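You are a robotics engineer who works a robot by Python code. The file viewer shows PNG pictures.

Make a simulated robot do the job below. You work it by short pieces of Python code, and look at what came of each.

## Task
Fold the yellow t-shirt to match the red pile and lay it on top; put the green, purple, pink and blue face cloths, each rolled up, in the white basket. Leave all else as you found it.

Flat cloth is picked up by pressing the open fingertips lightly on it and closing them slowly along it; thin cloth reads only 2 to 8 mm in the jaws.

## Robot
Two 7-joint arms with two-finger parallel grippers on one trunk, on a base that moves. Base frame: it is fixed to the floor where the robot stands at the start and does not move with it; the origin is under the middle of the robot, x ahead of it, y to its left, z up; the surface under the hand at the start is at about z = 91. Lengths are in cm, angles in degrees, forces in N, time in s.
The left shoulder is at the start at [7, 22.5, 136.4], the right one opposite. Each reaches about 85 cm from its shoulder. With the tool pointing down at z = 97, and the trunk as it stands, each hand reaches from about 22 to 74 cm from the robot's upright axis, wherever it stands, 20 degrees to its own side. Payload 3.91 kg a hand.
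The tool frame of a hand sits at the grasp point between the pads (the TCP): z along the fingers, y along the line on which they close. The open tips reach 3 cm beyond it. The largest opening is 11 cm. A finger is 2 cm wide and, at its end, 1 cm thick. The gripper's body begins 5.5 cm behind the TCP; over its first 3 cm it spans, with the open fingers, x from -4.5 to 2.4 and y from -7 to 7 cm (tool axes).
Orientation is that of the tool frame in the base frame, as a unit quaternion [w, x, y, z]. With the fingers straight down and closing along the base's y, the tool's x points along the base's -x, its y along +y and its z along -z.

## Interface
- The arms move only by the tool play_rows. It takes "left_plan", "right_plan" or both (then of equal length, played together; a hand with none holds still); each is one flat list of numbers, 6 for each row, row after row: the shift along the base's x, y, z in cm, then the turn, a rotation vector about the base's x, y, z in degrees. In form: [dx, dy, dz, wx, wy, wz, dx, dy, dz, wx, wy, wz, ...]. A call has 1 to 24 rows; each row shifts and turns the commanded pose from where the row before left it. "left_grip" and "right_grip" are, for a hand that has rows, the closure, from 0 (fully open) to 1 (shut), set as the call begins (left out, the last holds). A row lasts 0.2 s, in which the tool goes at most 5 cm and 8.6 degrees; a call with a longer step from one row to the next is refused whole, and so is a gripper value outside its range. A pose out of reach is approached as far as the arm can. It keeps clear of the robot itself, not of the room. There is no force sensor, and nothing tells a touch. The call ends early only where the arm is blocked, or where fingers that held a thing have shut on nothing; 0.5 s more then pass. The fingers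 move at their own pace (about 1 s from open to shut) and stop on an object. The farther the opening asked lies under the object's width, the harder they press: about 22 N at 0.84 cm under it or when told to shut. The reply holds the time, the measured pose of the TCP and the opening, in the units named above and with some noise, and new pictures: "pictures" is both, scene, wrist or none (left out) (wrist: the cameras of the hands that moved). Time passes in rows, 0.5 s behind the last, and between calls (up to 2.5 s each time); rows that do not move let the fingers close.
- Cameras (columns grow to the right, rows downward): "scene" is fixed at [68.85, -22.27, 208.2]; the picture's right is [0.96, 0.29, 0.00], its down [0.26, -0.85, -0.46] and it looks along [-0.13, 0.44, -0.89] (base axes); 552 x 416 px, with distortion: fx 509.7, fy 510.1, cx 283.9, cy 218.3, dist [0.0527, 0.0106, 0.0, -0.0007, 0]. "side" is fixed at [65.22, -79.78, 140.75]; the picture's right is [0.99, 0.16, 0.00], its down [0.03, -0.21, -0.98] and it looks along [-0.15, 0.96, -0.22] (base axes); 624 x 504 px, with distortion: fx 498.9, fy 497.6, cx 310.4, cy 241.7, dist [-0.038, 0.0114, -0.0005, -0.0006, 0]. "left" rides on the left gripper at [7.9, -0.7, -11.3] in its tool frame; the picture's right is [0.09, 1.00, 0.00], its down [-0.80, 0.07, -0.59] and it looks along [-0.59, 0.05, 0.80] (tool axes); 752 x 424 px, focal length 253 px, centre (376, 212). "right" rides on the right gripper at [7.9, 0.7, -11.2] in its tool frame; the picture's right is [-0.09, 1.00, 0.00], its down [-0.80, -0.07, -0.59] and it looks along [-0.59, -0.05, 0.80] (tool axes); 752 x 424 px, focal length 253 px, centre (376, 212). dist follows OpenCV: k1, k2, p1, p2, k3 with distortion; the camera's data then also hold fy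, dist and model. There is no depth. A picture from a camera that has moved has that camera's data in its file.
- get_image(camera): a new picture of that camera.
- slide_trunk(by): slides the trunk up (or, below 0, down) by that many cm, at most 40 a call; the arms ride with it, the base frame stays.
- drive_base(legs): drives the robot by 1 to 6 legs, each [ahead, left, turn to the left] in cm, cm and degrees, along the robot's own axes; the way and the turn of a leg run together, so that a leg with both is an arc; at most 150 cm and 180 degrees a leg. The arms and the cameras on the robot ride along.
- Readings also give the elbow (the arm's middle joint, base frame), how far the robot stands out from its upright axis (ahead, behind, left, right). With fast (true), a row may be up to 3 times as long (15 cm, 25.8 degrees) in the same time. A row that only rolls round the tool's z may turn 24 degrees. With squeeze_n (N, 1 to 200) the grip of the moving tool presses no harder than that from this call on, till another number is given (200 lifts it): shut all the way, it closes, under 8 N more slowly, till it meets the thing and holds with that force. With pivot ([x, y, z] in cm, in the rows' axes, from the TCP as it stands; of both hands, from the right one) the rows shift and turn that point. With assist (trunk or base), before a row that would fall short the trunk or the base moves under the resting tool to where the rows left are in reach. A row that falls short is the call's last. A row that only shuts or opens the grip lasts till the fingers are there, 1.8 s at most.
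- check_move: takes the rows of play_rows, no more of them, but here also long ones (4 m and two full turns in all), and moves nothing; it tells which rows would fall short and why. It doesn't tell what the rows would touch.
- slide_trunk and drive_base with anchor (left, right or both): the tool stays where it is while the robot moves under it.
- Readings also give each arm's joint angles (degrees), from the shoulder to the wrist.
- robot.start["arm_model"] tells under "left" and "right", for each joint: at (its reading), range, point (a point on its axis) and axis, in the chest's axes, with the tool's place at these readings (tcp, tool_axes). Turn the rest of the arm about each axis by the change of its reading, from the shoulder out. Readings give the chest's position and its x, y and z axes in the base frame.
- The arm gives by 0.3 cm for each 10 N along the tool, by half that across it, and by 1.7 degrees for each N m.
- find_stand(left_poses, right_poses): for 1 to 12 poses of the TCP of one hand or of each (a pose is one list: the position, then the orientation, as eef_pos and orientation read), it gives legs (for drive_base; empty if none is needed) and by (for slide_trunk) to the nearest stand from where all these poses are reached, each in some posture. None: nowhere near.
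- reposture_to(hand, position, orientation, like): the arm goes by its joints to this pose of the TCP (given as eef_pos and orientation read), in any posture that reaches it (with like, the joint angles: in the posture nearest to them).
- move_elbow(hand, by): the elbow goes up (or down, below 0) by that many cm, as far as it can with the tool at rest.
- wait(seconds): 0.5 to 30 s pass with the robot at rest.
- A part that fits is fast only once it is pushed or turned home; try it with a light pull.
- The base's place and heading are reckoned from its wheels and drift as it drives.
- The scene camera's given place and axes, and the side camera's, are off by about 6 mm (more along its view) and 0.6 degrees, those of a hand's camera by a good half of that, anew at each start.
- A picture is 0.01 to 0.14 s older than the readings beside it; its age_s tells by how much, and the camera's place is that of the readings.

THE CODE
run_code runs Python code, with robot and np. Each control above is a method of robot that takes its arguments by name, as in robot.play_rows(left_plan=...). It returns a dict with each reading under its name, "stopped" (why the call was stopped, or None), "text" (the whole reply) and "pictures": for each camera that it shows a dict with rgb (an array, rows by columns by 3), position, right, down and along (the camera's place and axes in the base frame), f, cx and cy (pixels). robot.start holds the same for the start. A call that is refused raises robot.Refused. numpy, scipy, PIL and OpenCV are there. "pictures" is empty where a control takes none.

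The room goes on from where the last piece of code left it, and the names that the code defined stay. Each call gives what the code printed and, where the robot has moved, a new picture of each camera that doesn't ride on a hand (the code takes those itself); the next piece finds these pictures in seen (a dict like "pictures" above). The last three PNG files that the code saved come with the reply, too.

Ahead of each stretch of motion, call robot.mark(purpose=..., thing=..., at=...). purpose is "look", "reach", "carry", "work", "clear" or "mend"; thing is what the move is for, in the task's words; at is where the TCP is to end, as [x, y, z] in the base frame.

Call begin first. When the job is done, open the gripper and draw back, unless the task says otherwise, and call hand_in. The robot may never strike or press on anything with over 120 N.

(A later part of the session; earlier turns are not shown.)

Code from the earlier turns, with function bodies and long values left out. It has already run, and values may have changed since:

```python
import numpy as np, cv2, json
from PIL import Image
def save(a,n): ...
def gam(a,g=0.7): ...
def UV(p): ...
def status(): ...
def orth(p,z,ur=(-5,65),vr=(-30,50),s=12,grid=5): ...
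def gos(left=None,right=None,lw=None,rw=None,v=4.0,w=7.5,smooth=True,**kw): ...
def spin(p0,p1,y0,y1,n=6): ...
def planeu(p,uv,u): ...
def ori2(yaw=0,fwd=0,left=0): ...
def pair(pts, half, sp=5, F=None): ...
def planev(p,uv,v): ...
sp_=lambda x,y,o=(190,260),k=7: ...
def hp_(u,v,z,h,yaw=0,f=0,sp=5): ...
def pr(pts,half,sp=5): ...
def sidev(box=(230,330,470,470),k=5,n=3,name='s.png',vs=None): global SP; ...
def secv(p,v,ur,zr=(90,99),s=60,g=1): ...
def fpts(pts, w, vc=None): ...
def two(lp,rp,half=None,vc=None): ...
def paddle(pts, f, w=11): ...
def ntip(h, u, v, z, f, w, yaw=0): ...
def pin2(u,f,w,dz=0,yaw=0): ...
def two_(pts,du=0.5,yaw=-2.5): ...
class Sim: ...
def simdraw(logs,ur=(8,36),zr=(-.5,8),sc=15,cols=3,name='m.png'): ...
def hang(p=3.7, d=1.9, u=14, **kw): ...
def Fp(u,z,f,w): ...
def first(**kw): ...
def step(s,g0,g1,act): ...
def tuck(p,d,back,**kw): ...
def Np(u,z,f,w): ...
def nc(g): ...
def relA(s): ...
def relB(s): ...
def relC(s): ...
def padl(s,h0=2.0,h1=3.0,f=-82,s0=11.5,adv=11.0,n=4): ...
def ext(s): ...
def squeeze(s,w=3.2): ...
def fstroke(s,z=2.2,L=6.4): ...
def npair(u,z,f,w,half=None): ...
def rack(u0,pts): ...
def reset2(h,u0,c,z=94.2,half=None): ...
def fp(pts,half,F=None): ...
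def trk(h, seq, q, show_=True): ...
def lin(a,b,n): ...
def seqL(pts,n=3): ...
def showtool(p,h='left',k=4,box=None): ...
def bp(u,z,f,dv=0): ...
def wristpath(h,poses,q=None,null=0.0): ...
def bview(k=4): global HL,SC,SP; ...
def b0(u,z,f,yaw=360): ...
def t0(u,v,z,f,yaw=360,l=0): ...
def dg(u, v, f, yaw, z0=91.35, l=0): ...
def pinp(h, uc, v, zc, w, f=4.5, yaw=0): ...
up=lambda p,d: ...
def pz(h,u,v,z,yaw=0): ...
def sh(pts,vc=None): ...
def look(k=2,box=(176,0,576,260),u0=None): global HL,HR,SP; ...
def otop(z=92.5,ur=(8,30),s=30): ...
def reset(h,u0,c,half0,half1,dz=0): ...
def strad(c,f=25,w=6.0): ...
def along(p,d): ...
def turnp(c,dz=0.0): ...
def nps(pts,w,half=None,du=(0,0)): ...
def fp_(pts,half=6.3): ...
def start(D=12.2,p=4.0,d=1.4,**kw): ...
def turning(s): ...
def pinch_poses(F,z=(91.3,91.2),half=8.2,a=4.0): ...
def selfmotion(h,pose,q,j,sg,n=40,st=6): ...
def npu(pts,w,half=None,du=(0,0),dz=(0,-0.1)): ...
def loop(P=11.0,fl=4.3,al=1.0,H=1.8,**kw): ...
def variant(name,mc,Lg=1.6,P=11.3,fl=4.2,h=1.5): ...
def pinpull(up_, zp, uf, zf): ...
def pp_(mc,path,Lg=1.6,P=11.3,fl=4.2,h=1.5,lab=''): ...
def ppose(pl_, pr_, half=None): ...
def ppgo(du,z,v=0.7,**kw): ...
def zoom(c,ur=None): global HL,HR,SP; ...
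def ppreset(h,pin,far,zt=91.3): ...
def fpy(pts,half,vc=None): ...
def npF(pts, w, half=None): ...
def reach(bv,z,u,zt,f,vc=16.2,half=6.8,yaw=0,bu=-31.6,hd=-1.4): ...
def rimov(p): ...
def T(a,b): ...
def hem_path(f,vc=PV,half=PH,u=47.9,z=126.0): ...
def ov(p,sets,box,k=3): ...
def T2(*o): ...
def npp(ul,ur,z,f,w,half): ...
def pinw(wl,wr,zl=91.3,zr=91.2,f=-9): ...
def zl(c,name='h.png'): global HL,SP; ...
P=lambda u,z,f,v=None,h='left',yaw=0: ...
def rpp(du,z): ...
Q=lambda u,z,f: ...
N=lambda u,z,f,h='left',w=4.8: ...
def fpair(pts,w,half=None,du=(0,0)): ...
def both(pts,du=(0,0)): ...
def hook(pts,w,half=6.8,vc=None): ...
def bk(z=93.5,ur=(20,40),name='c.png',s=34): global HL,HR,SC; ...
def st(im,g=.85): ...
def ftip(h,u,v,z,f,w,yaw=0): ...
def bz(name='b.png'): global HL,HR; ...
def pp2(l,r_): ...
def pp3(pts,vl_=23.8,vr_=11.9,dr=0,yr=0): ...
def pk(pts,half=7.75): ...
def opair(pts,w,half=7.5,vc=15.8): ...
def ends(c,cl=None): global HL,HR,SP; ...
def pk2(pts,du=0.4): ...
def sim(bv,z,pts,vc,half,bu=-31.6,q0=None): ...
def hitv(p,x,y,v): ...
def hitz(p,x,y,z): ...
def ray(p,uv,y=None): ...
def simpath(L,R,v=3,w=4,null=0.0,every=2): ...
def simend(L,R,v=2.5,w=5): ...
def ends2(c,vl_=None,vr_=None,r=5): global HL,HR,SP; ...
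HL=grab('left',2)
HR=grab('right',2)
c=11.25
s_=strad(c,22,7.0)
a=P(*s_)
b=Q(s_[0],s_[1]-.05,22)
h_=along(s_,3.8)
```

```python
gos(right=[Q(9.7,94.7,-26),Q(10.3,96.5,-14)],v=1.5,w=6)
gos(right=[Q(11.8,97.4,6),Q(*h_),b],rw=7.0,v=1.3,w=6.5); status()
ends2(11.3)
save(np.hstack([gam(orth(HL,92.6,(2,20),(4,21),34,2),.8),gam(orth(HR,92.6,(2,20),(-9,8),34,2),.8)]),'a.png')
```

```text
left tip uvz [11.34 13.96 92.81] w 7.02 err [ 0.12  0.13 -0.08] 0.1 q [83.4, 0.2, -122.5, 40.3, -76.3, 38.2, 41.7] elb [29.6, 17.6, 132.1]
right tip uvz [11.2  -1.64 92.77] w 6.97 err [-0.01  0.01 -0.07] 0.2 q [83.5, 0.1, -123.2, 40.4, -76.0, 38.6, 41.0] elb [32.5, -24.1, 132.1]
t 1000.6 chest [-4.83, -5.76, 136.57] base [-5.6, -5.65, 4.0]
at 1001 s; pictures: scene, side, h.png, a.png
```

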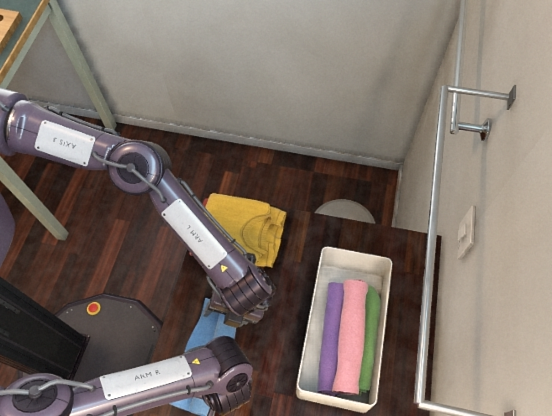

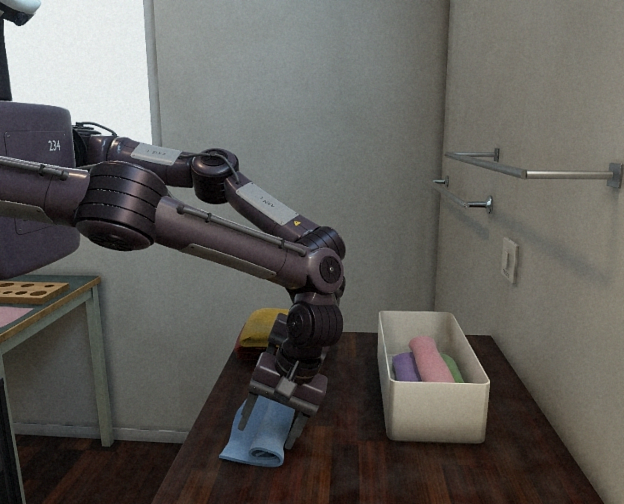

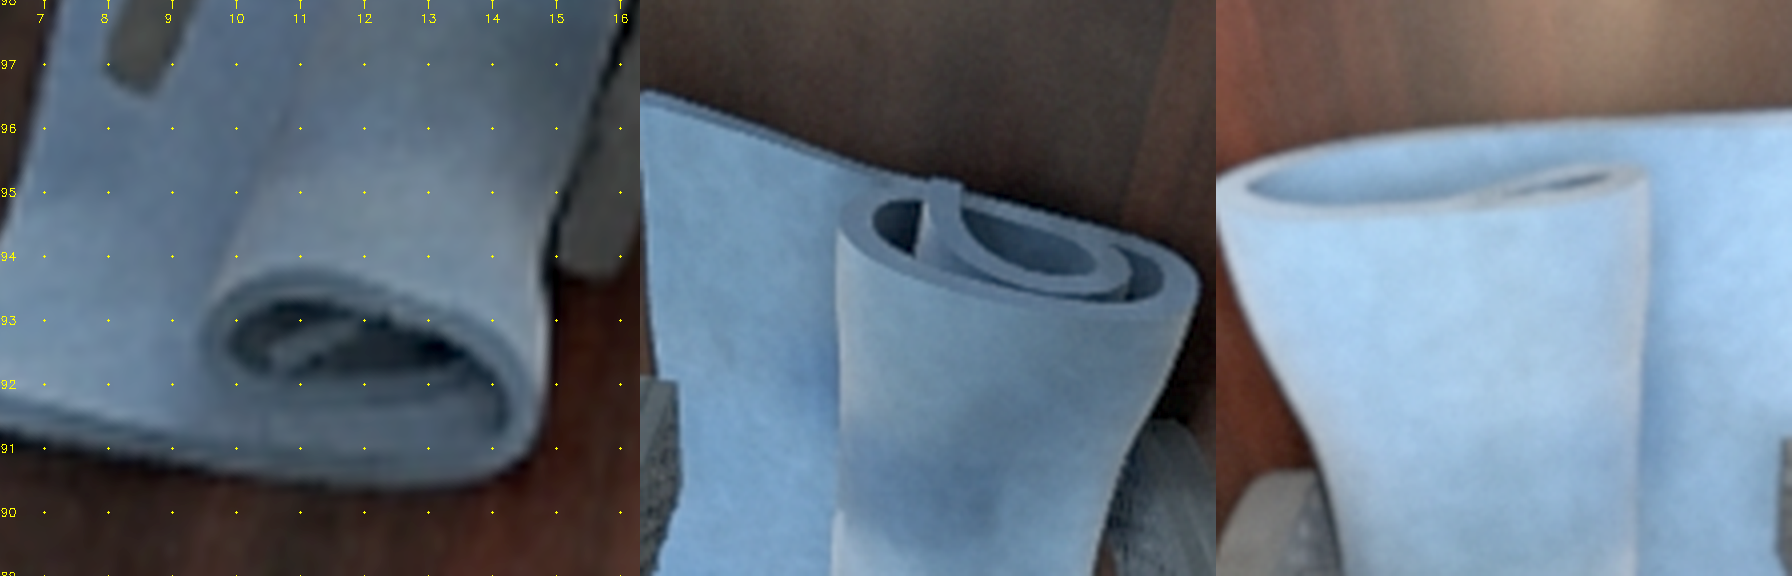

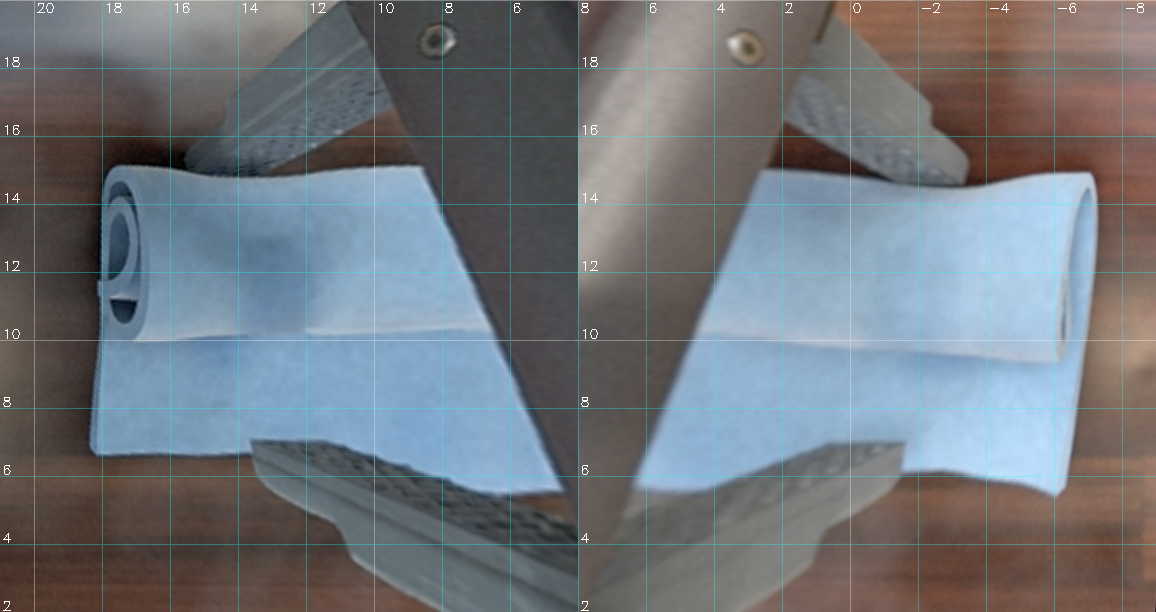

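```python
L,R=both([(12.15,92.2,14)],(0.1,-0.1))
gos(L,R,lw=4.8,rw=4.8,v=0.6,w=4.5)
L,R=both([(11.95,91.98,14)],(0.1,-0.1))
gos(L,R,lw=2.0,rw=2.0,v=0.15,w=4.5); status()
ends2(11.8)
```

```text
left tip uvz [12.14 14.03 91.98] w 1.98 err [0.07 0.17 0.  ] 0.2 q [84.0, 8.6, -115.7, 54.5, -70.1, 23.5, 49.0] elb [29.3, 21.9, 132.6]
right tip uvz [11.9  -1.52 91.9 ] w 1.94 err [ 0.05  0.14 -0.03] 0.2 q [84.1, 8.3, -116.2, 54.5, -69.9, 23.9, 48.2] elb [32.8, -28.2, 132.6]
t 1004.4 chest [-4.86, -5.75, 136.58] base [-5.6, -5.65, 4.0]
at 1004 s; pictures: scene, side, h.png
```

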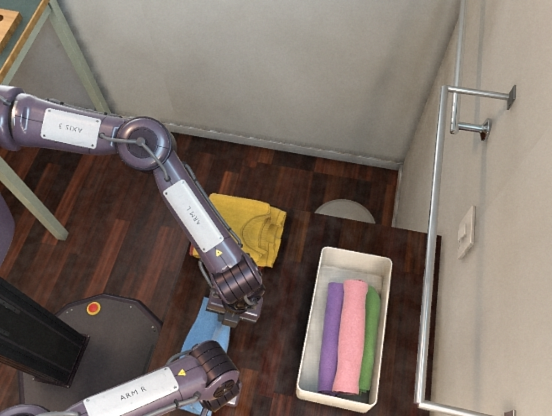

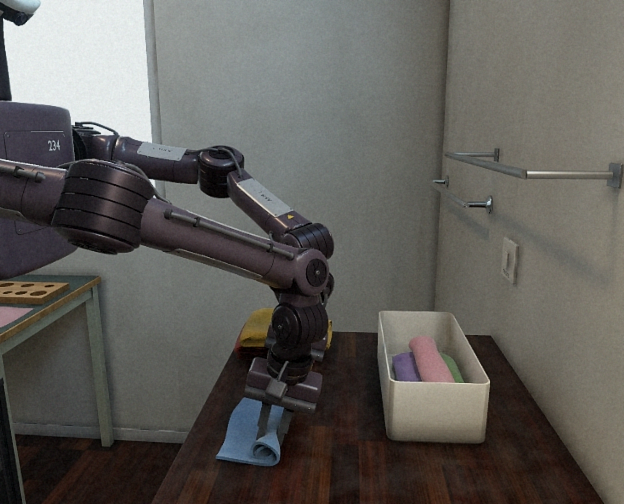

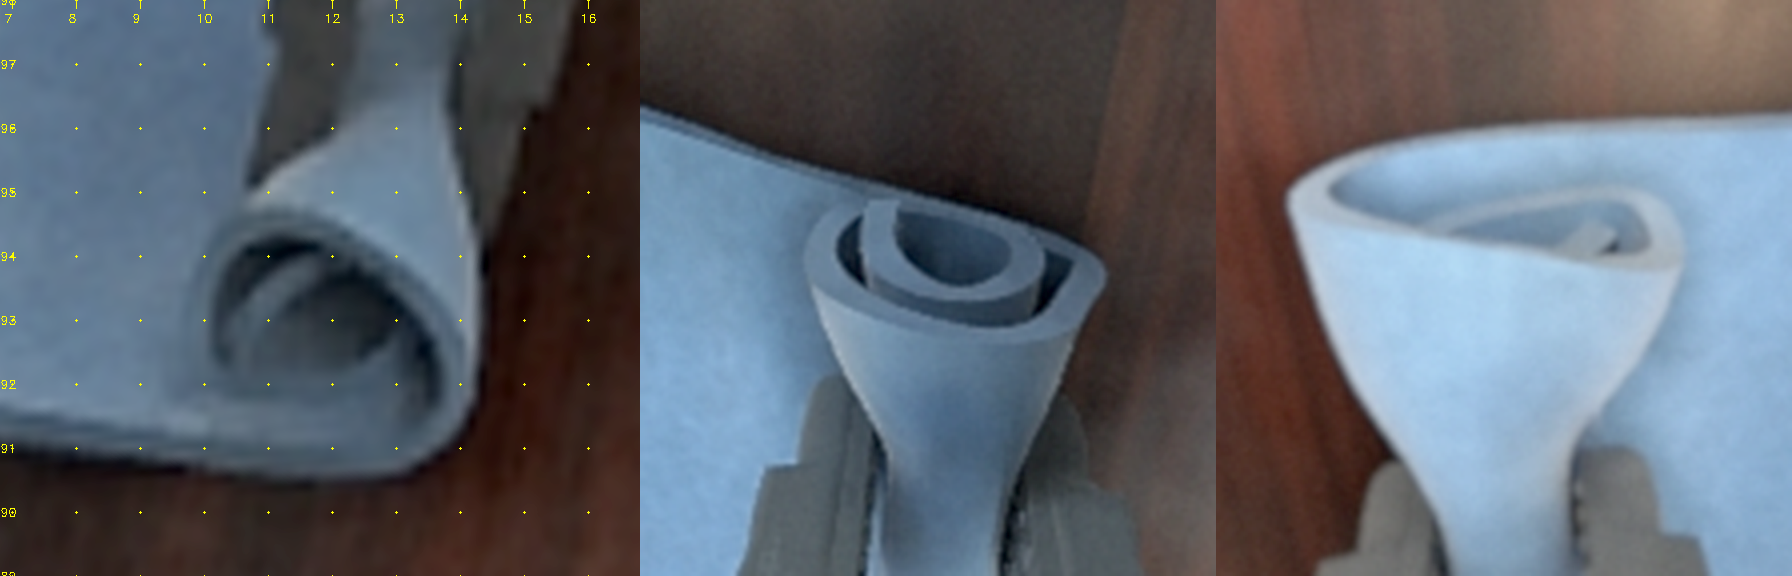

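```python
L,R=both([(12.2,92.2,0),(12.7,92.7,-25),(13.2,93.35,-58)])
print(simend(L,R,v=1,w=5.5))
gos(L,R,v=1,w=5.5); status()
ends2(12)
save(np.hstack([gam(orth(HL,91.4,(2,20),(4,21),34,2),.8),gam(orth(HR,91.4,(2,20),(-9,8),34,2),.8)]),'a.png')
```

```text
['l n15 q[88, 19, -145, 105, 1, -67, 51] minelb 133 minJ6 -67', 'r n15 q[88, 19, -146, 104, 4, -66, 47] minelb 133 minJ6 -66']
left tip uvz [13.2  13.99 93.24] w 1.85 err [-0.02  0.15 -0.11] 0.2 q [87.1, 20.0, -144.6, 104.8, 4.0, -67.3, 46.7] elb [27.6, 28.2, 133.4]
right tip uvz [13.14 -1.61 93.19] w 1.87 err [-0.06  0.05 -0.1 ] 0.3 q [85.8, 21.9, -144.0, 104.7, 8.8, -66.3, 40.3] elb [31.7, -35.9, 132.8]
t 1008.5 chest [-5.0, -5.76, 136.49] base [-5.6, -5.65, 4.0]
at 1008 s; pictures: scene, side, h.png, a.png
```

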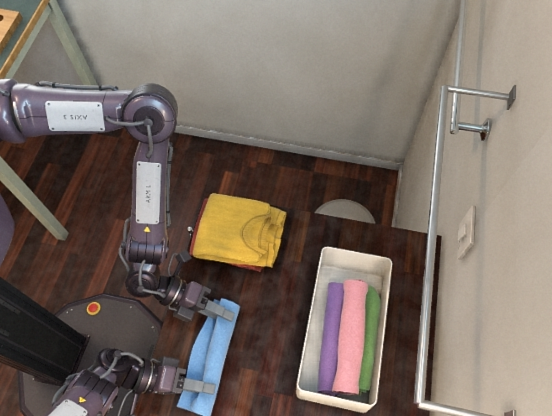

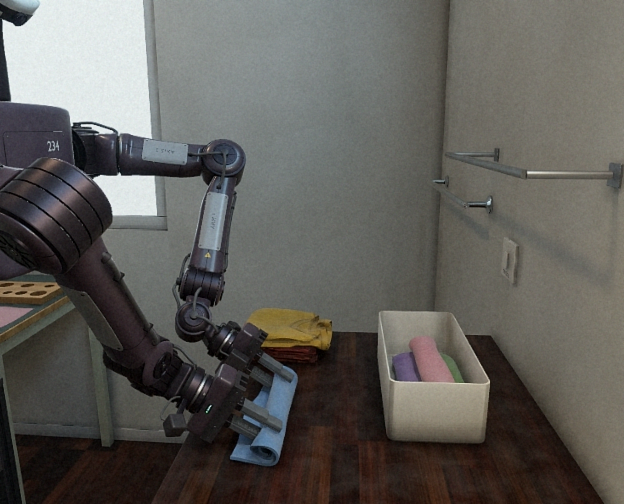

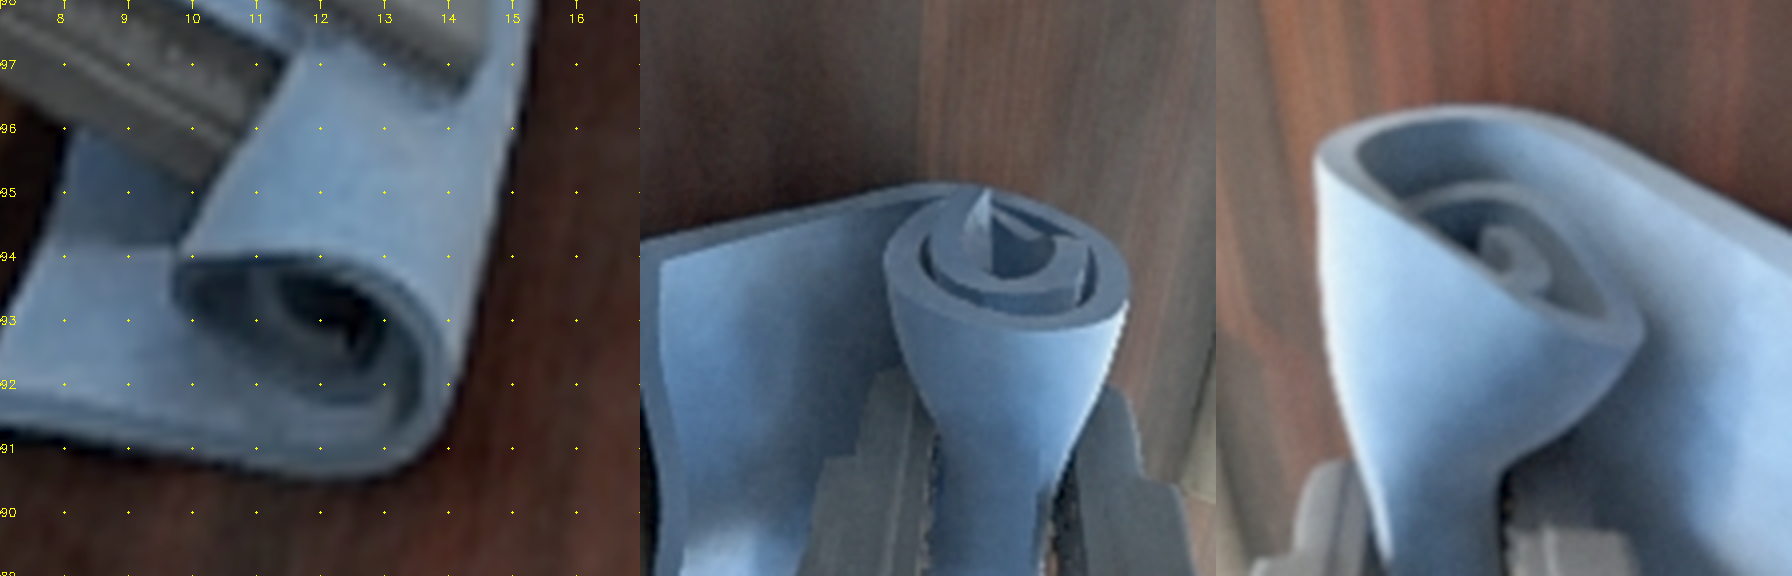

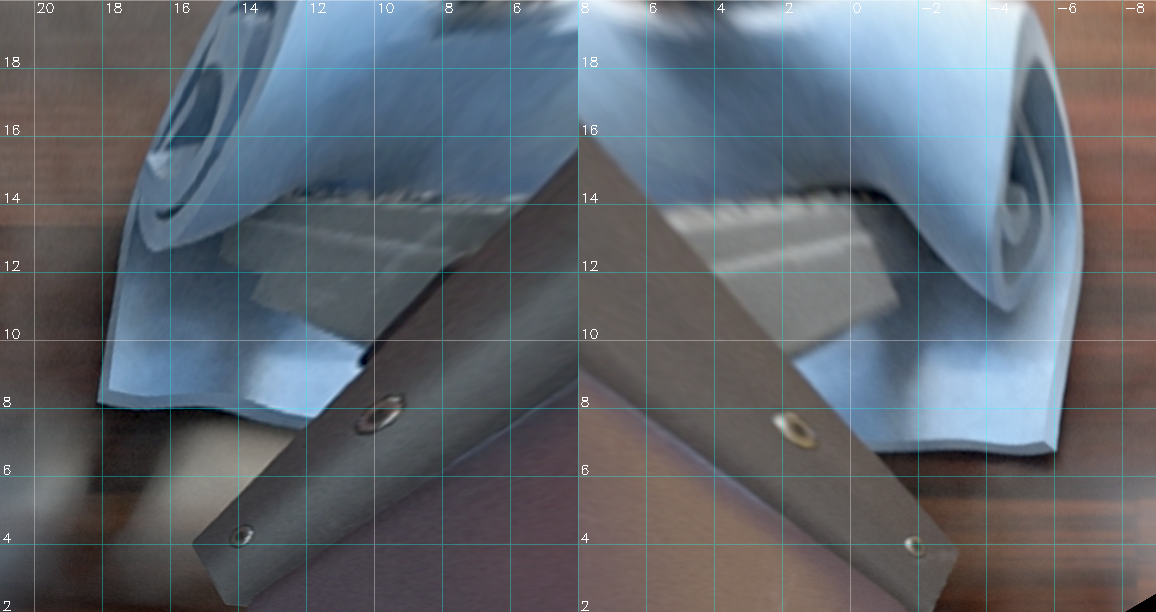

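```python
def slipout(h,k,w=4.8):
    a=[N(k,91.95,-58,h,w)]; b=[N(k-.4,92.1,-57,h,w),N(k-2.1,92.55,-53,h,w),N(k-3.1,93.9,-44,h,w)]
    return a,b
a,b=slipout('right',12.15)
gos(right=a,rw=4.8,v=0.7,w=5.5)
gos(right=b+[Q(12.0,97.6,-22)],v=1.3,w=5.5); status()
ends2(12)
save(np.hstack([gam(orth(HL,91.4,(2,20),(4,21),34,2),.8),gam(orth(HR,92.6,(2,20),(-9,8),34,2),.8)]),'a.png')
```

```text
left tip uvz [13.23 13.96 93.26] w 1.85 err [ 0.01  0.12 -0.09] 0.2 q [87.1, 20.0, -144.5, 104.9, 4.0, -67.4, 46.7] elb [27.6, 28.3, 133.4]
right tip uvz [11.98 -1.61 97.53] w 4.79 err [-0.02  0.03 -0.07] 0.3 q [77.5, 34.2, -95.8, 101.2, -63.5, -30.0, 59.1] elb [29.2, -41.2, 130.7]
t 1011.6 chest [-4.94, -5.76, 136.49] base [-5.6, -5.65, 4.0]
at 1012 s; pictures: scene, side, h.png, a.png
```

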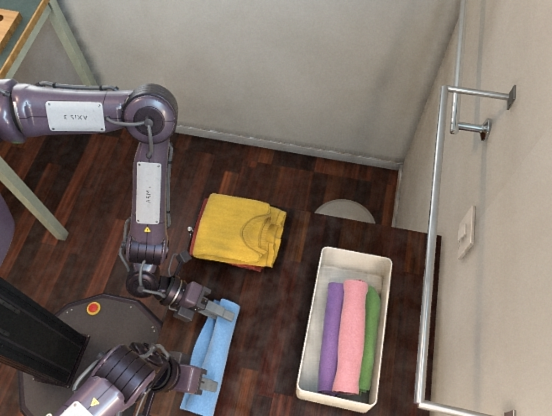

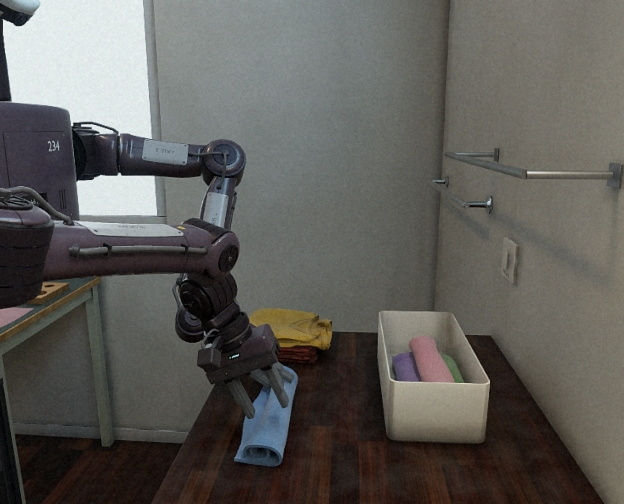

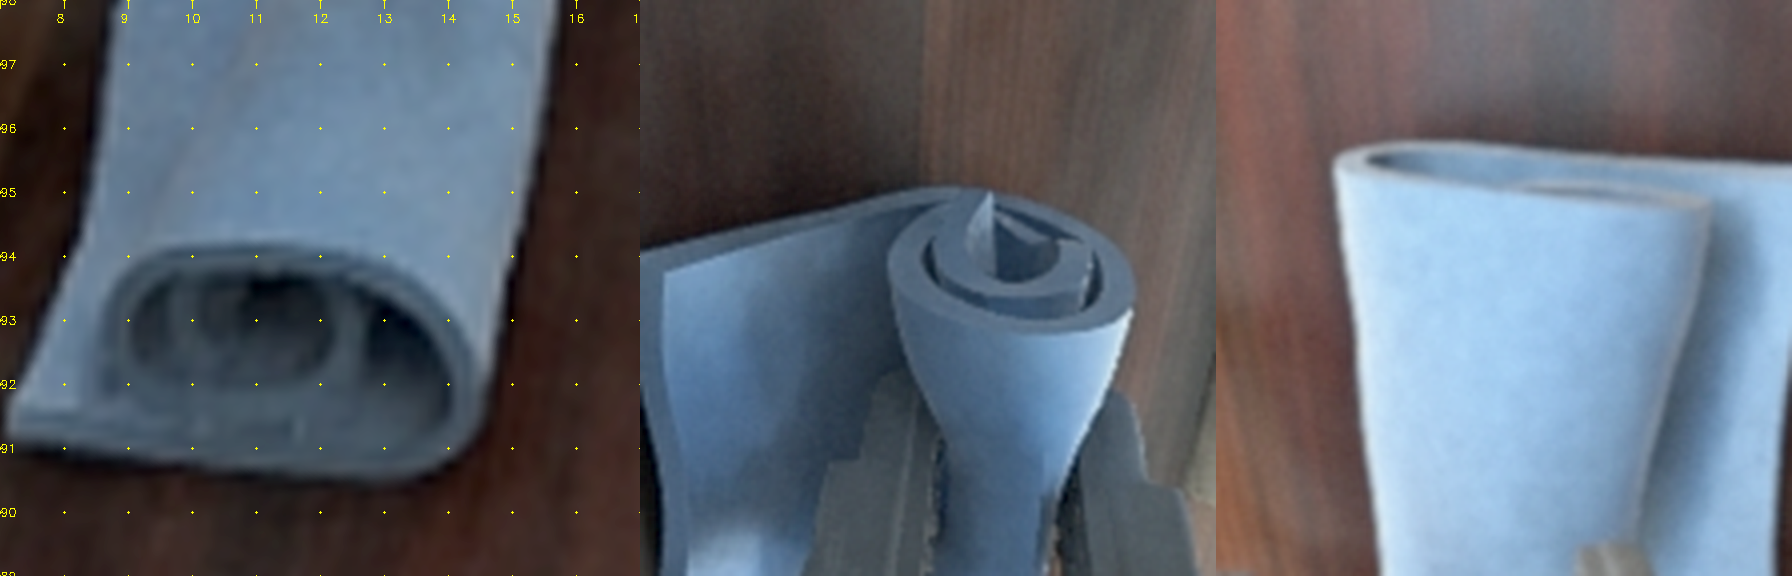

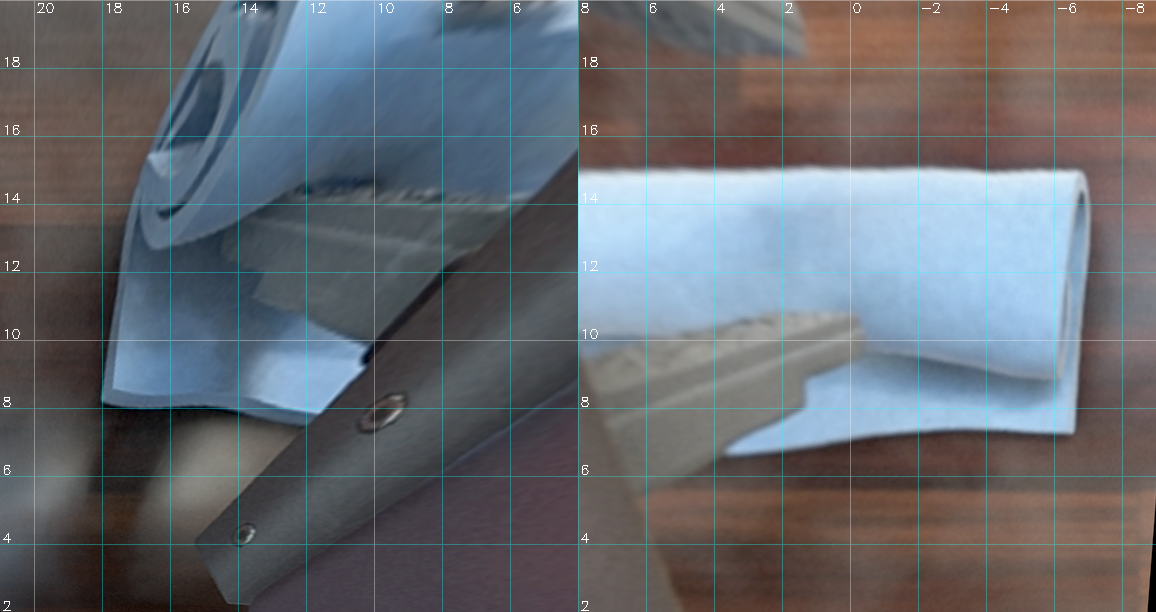

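```python
def regrip(h,c,f=20,w=7.0,pre=True):
    G=P if h=='left' else Q; dz=0 if h=='left' else -.05
    s=strad(c,f,w); s=(s[0],s[1]+dz,f); hv=along(s,3.8)
    kw={'lw':w} if h=='left' else {'rw':w}
    gos(**{h:([G(c+.6,97.8,2)] if pre else [])+[G(*hv),G(*s)]},v=1.3,w=6.5,**kw); status()
def closeh(h,c,f=20):
    G=P if h=='left' else Q; dz=0 if h=='left' else -.05; k='lw' if h=='left' else 'rw'
    sn=np.sin(np.radians(f))
    gos(**{h:[G(c-.15,91.25+3.4*sn+dz,f)],k:4.8},v=0.5,w=4.5)
    gos(**{h:[G(c-.5,91.4+2*sn+dz,f)],k:2.0},v=0.25,w=4.5); status()
regrip('right',11.85)
ends2(12)
```

```text
left tip uvz [13.22 14.01 93.26] w 1.85 err [ 0.    0.17 -0.09] 0.2 q [87.1, 19.9, -144.7, 104.8, 4.1, -67.4, 46.7] elb [27.6, 28.2, 133.5]
right tip uvz [11.78 -1.59 92.61] w 6.98 err [ 0.01  0.06 -0.08] 0.2 q [83.6, 1.5, -121.3, 42.3, -74.7, 35.4, 41.9] elb [32.6, -24.8, 132.2]
t 1014.8 chest [-4.91, -5.69, 136.57] base [-5.6, -5.65, 4.0]
at 1015 s; pictures: scene, side, h.png
```

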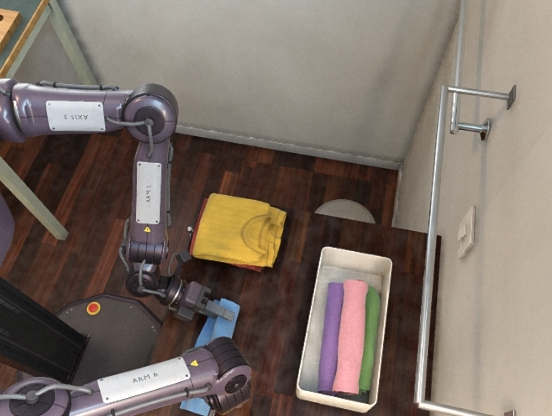

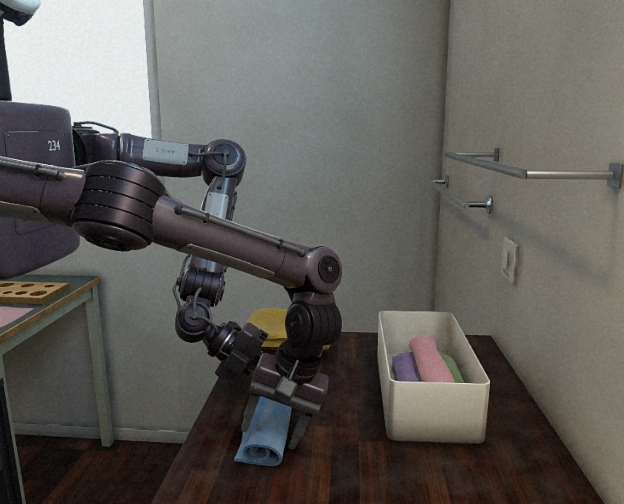

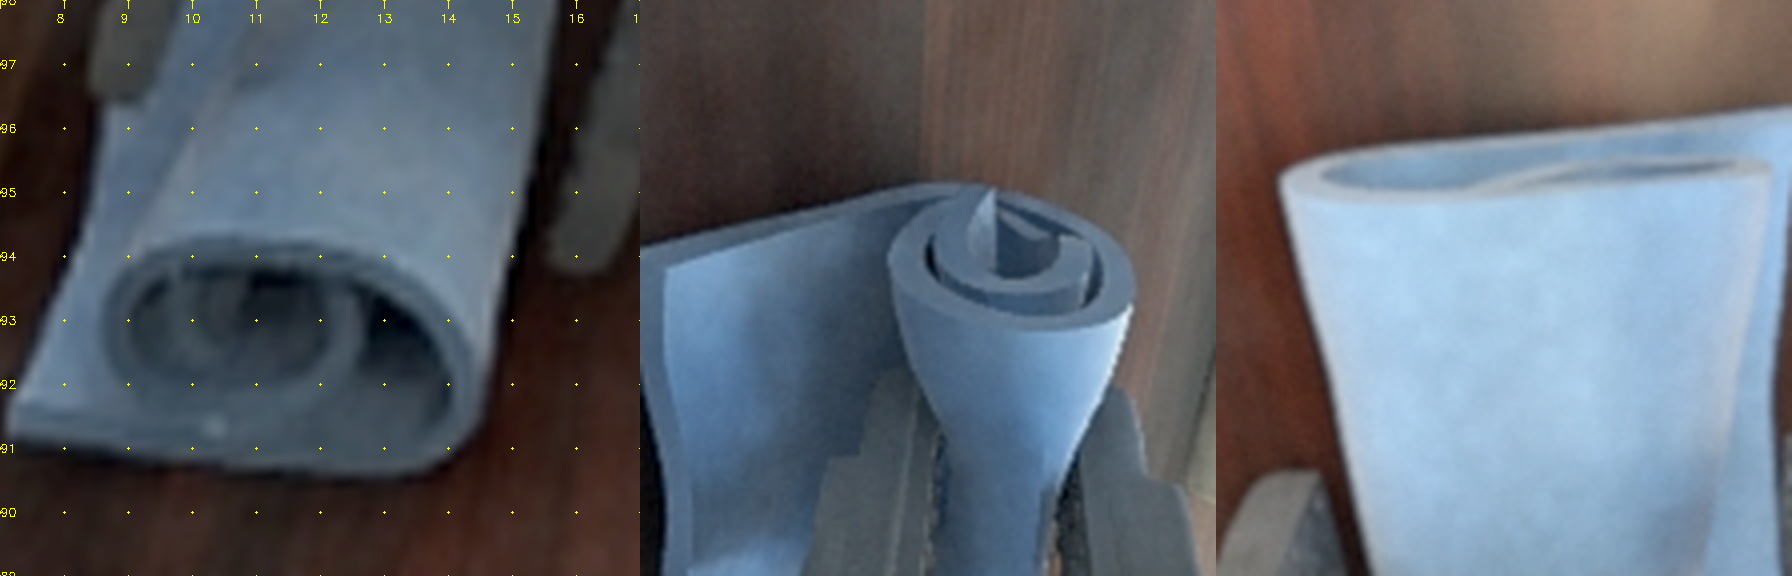

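```python
closeh('right',12.0)
ends2(12); im1=np.array(Image.open('h.png')) if 'Image' in globals() else None
a,b=slipout('left',12.15)
gos(left=a,lw=4.8,v=0.7,w=5.5)
gos(left=b+[P(12.0,97.6,-22)],v=1.3,w=5.5); status()
ends2(12)
save(np.hstack([gam(orth(HL,92.6,(2,20),(4,21),34,2),.8),gam(orth(HR,92.6,(2,20),(-9,8),34,2),.8)]),'a.png')
```

```text
left tip uvz [13.23 14.01 93.26] w 1.85 err [ 0.01  0.17 -0.09] 0.2 q [87.1, 19.9, -144.7, 104.8, 4.1, -67.4, 46.7] elb [27.6, 28.2, 133.5]
right tip uvz [11.5  -1.6  91.96] w 1.91 err [ 0.01  0.05 -0.08] 0.2 q [82.7, 0.9, -121.8, 41.2, -74.6, 35.6, 41.6] elb [32.5, -24.5, 131.7]
t 1017.3 chest [-4.92, -5.71, 136.57] base [-5.6, -5.65, 4.0]
left tip uvz [11.98 14.05 97.59] w 4.75 err [-0.04  0.2  -0.01] 0.1 q [81.1, 33.2, -100.2, 101.9, -62.1, -28.9, 62.6] elb [24.5, 33.7, 132.1]
right tip uvz [11.5  -1.57 91.98] w 1.91 err [ 0.01  0.08 -0.06] 0.2 q [82.8, 1.0, -121.7, 41.4, -74.6, 35.5, 41.7] elb [32.5, -24.5, 131.7]
t 1020.8 chest [-4.9, -5.69, 136.52] base [-5.6, -5.65, 4.0]
at 1021 s; pictures: scene, side, h.png, a.png
```

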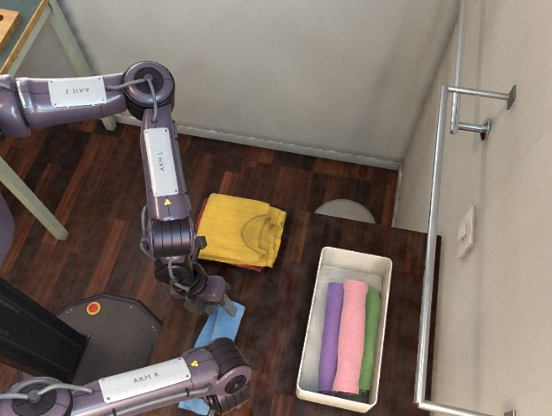

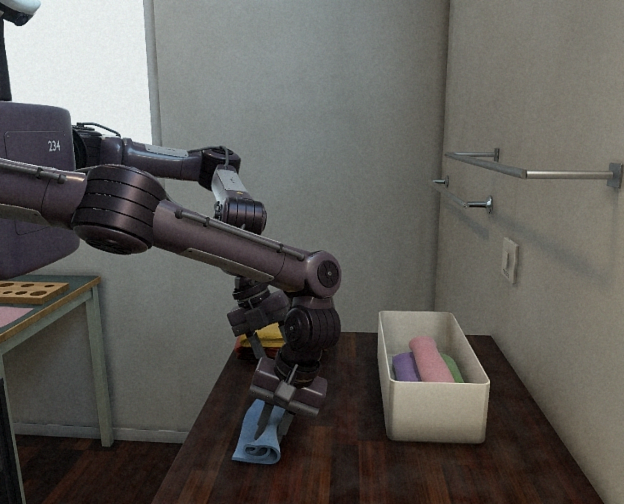

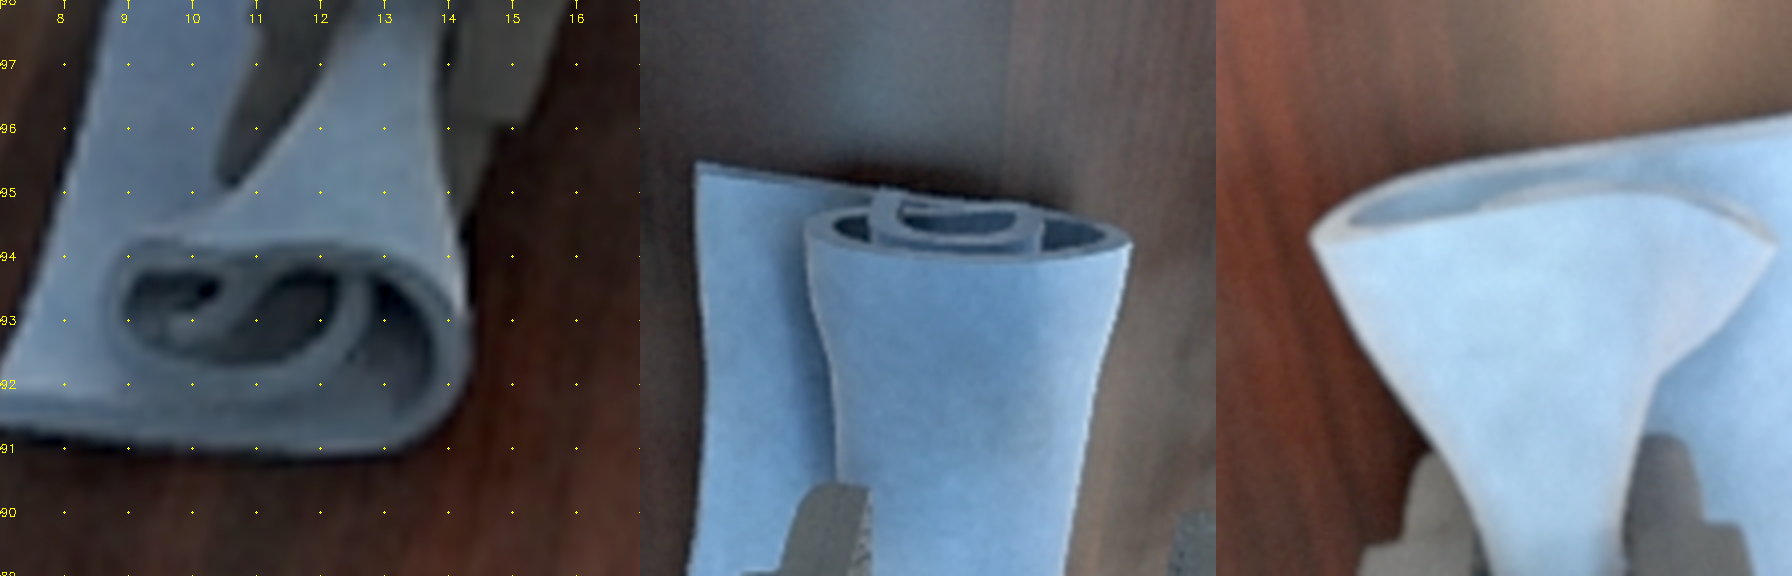

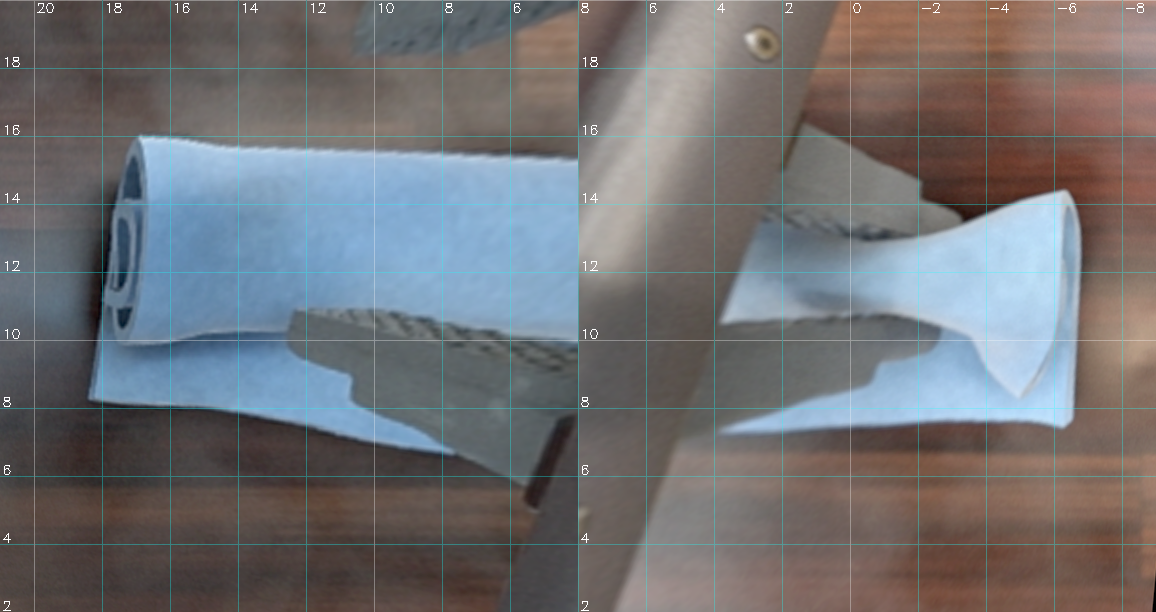

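```python
regrip('left',12.5,f=19)
closeh('left',12.55,f=19)
ends2(12)
save(np.hstack([gam(orth(HL,92.0,(2,20),(4,21),34,2),.8),gam(orth(HR,92.0,(2,20),(-9,8),34,2),.8)]),'a.png')
```

```text
left tip uvz [12.39 14.   92.56] w 6.95 err [-0.01  0.14 -0.1 ] 0.2 q [84.2, 2.1, -121.7, 43.7, -73.0, 34.9, 44.4] elb [29.6, 18.6, 132.5]
right tip uvz [11.52 -1.6  91.97] w 1.91 err [ 0.03  0.05 -0.07] 0.3 q [82.8, 1.1, -121.5, 41.6, -74.7, 35.3, 41.7] elb [32.5, -24.6, 131.7]
t 1024.0 chest [-4.84, -5.74, 136.51] base [-5.6, -5.65, 4.0]
left tip uvz [12.05 13.89 91.99] w 1.87 err [-0.01  0.04 -0.06] 0.1 q [83.6, 2.3, -121.4, 44.1, -72.5, 34.2, 44.7] elb [29.5, 18.7, 132.1]
right tip uvz [11.52 -1.6  91.97] w 1.91 err [ 0.03  0.05 -0.07] 0.3 q [82.8, 1.1, -121.5, 41.6, -74.7, 35.3, 41.7] elb [32.5, -24.6, 131.7]
t 1026.5 chest [-4.84, -5.76, 136.51] base [-5.6, -5.65, 4.0]
at 1026 s; pictures: scene, side, h.png, a.png
```

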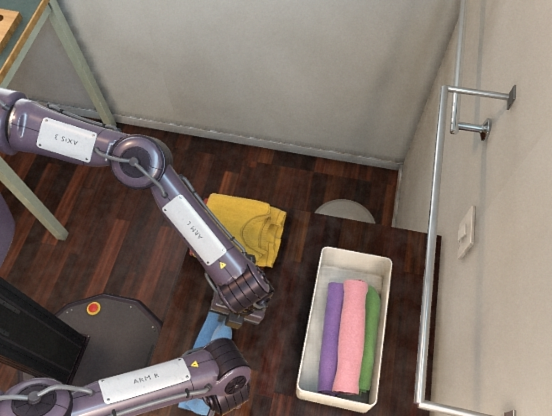

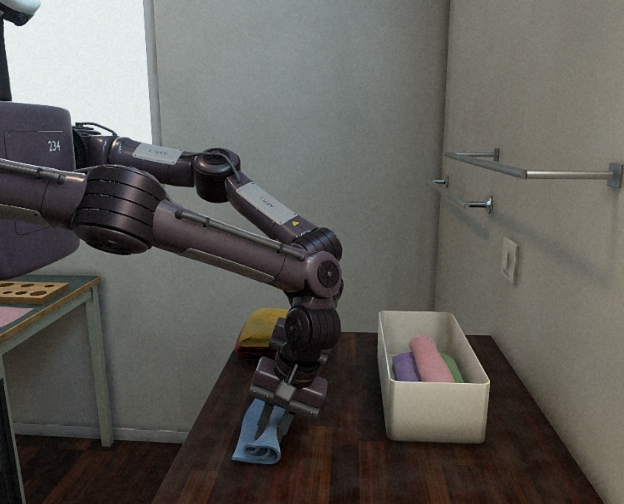

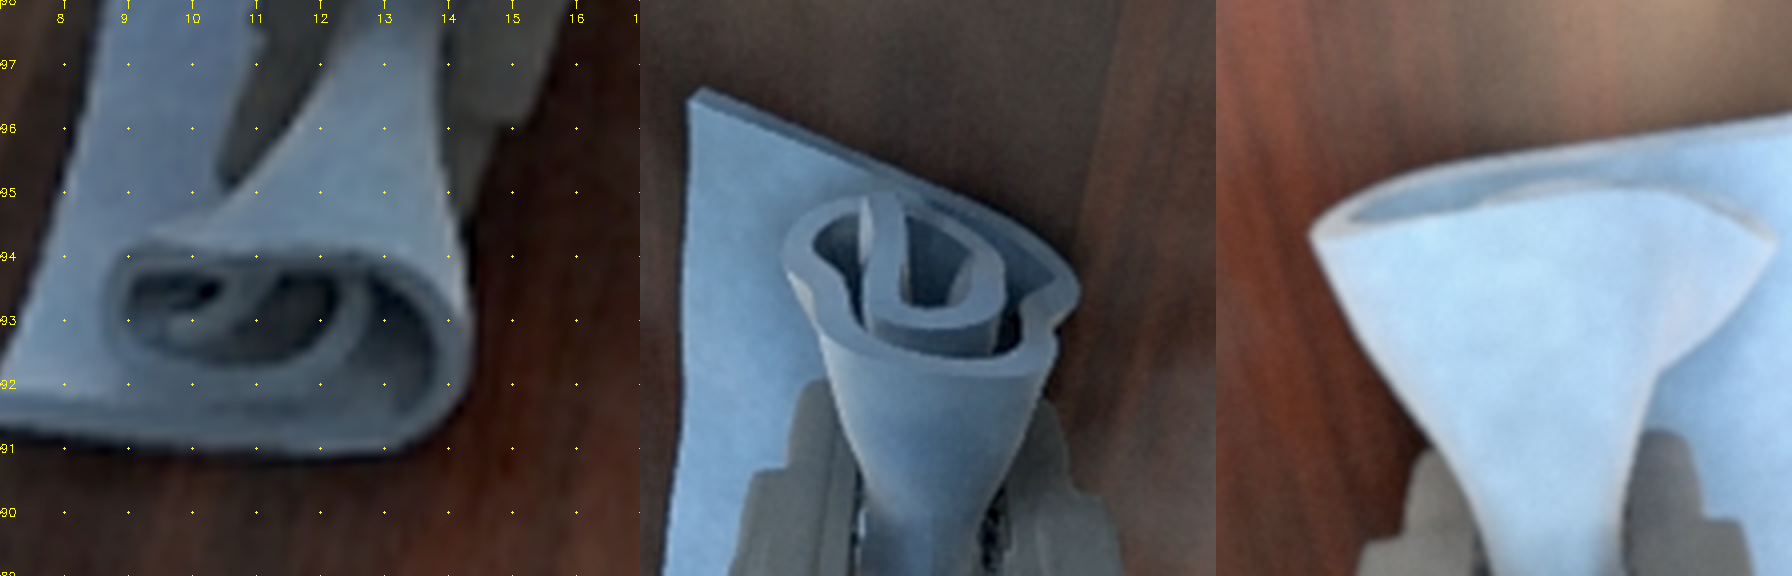

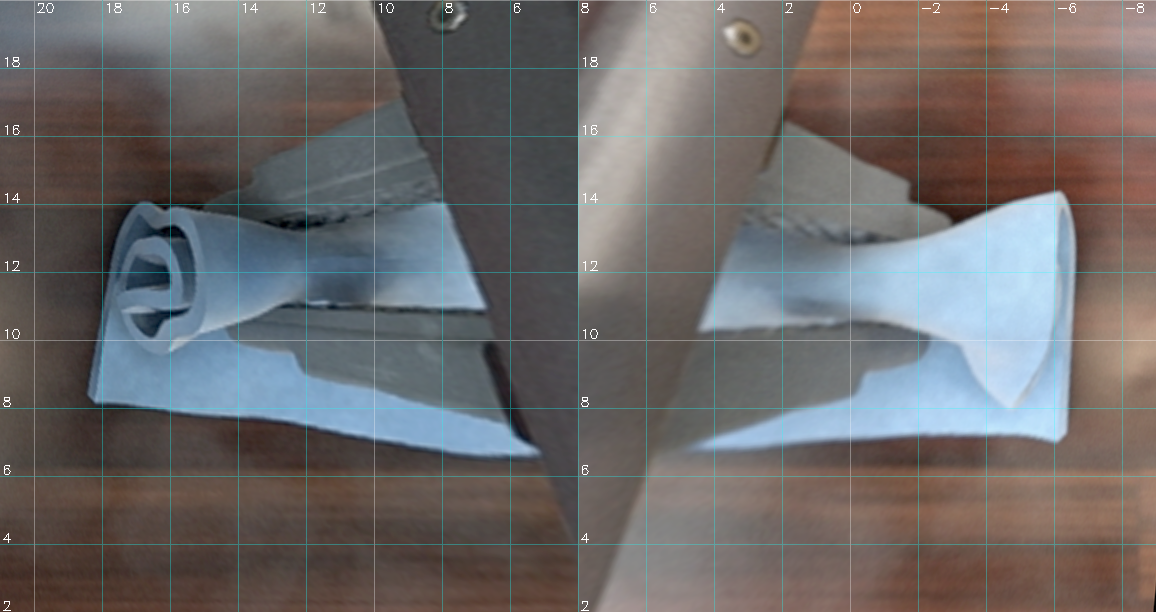

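```python
L,R=both([(12.2,92.25,0),(12.7,92.7,-25),(13.2,93.38,-60)])
print(simend(L,R,v=1,w=5.5))
gos(L,R,v=1,w=5.5); status()
ends2(12)
save(np.hstack([gam(orth(HL,91.4,(2,20),(4,21),34,2),.8),gam(orth(HR,91.4,(2,20),(-9,8),34,2),.8)]),'a.png')
```

```text
['l n16 q[86, 19, -146, 104, 11, -69, 41] minelb 132 minJ6 -69', 'r n16 q[85, 21, -146, 104, 16, -67, 35] minelb 132 minJ6 -67']
left tip uvz [13.26 13.98 93.28] w 1.96 err [ 0.05  0.13 -0.1 ] 0.2 q [87.4, 17.5, -147.2, 104.0, 6.8, -69.4, 47.2] elb [28.0, 27.1, 133.6]
right tip uvz [13.15 -1.54 93.22] w 1.84 err [-0.05  0.1  -0.09] 0.4 q [85.5, 20.4, -146.3, 103.9, 14.6, -67.6, 37.4] elb [31.9, -35.2, 132.7]
t 1030.7 chest [-5.01, -5.78, 136.55] base [-5.6, -5.65, 4.0]
at 1031 s; pictures: scene, side, h.png, a.png
```

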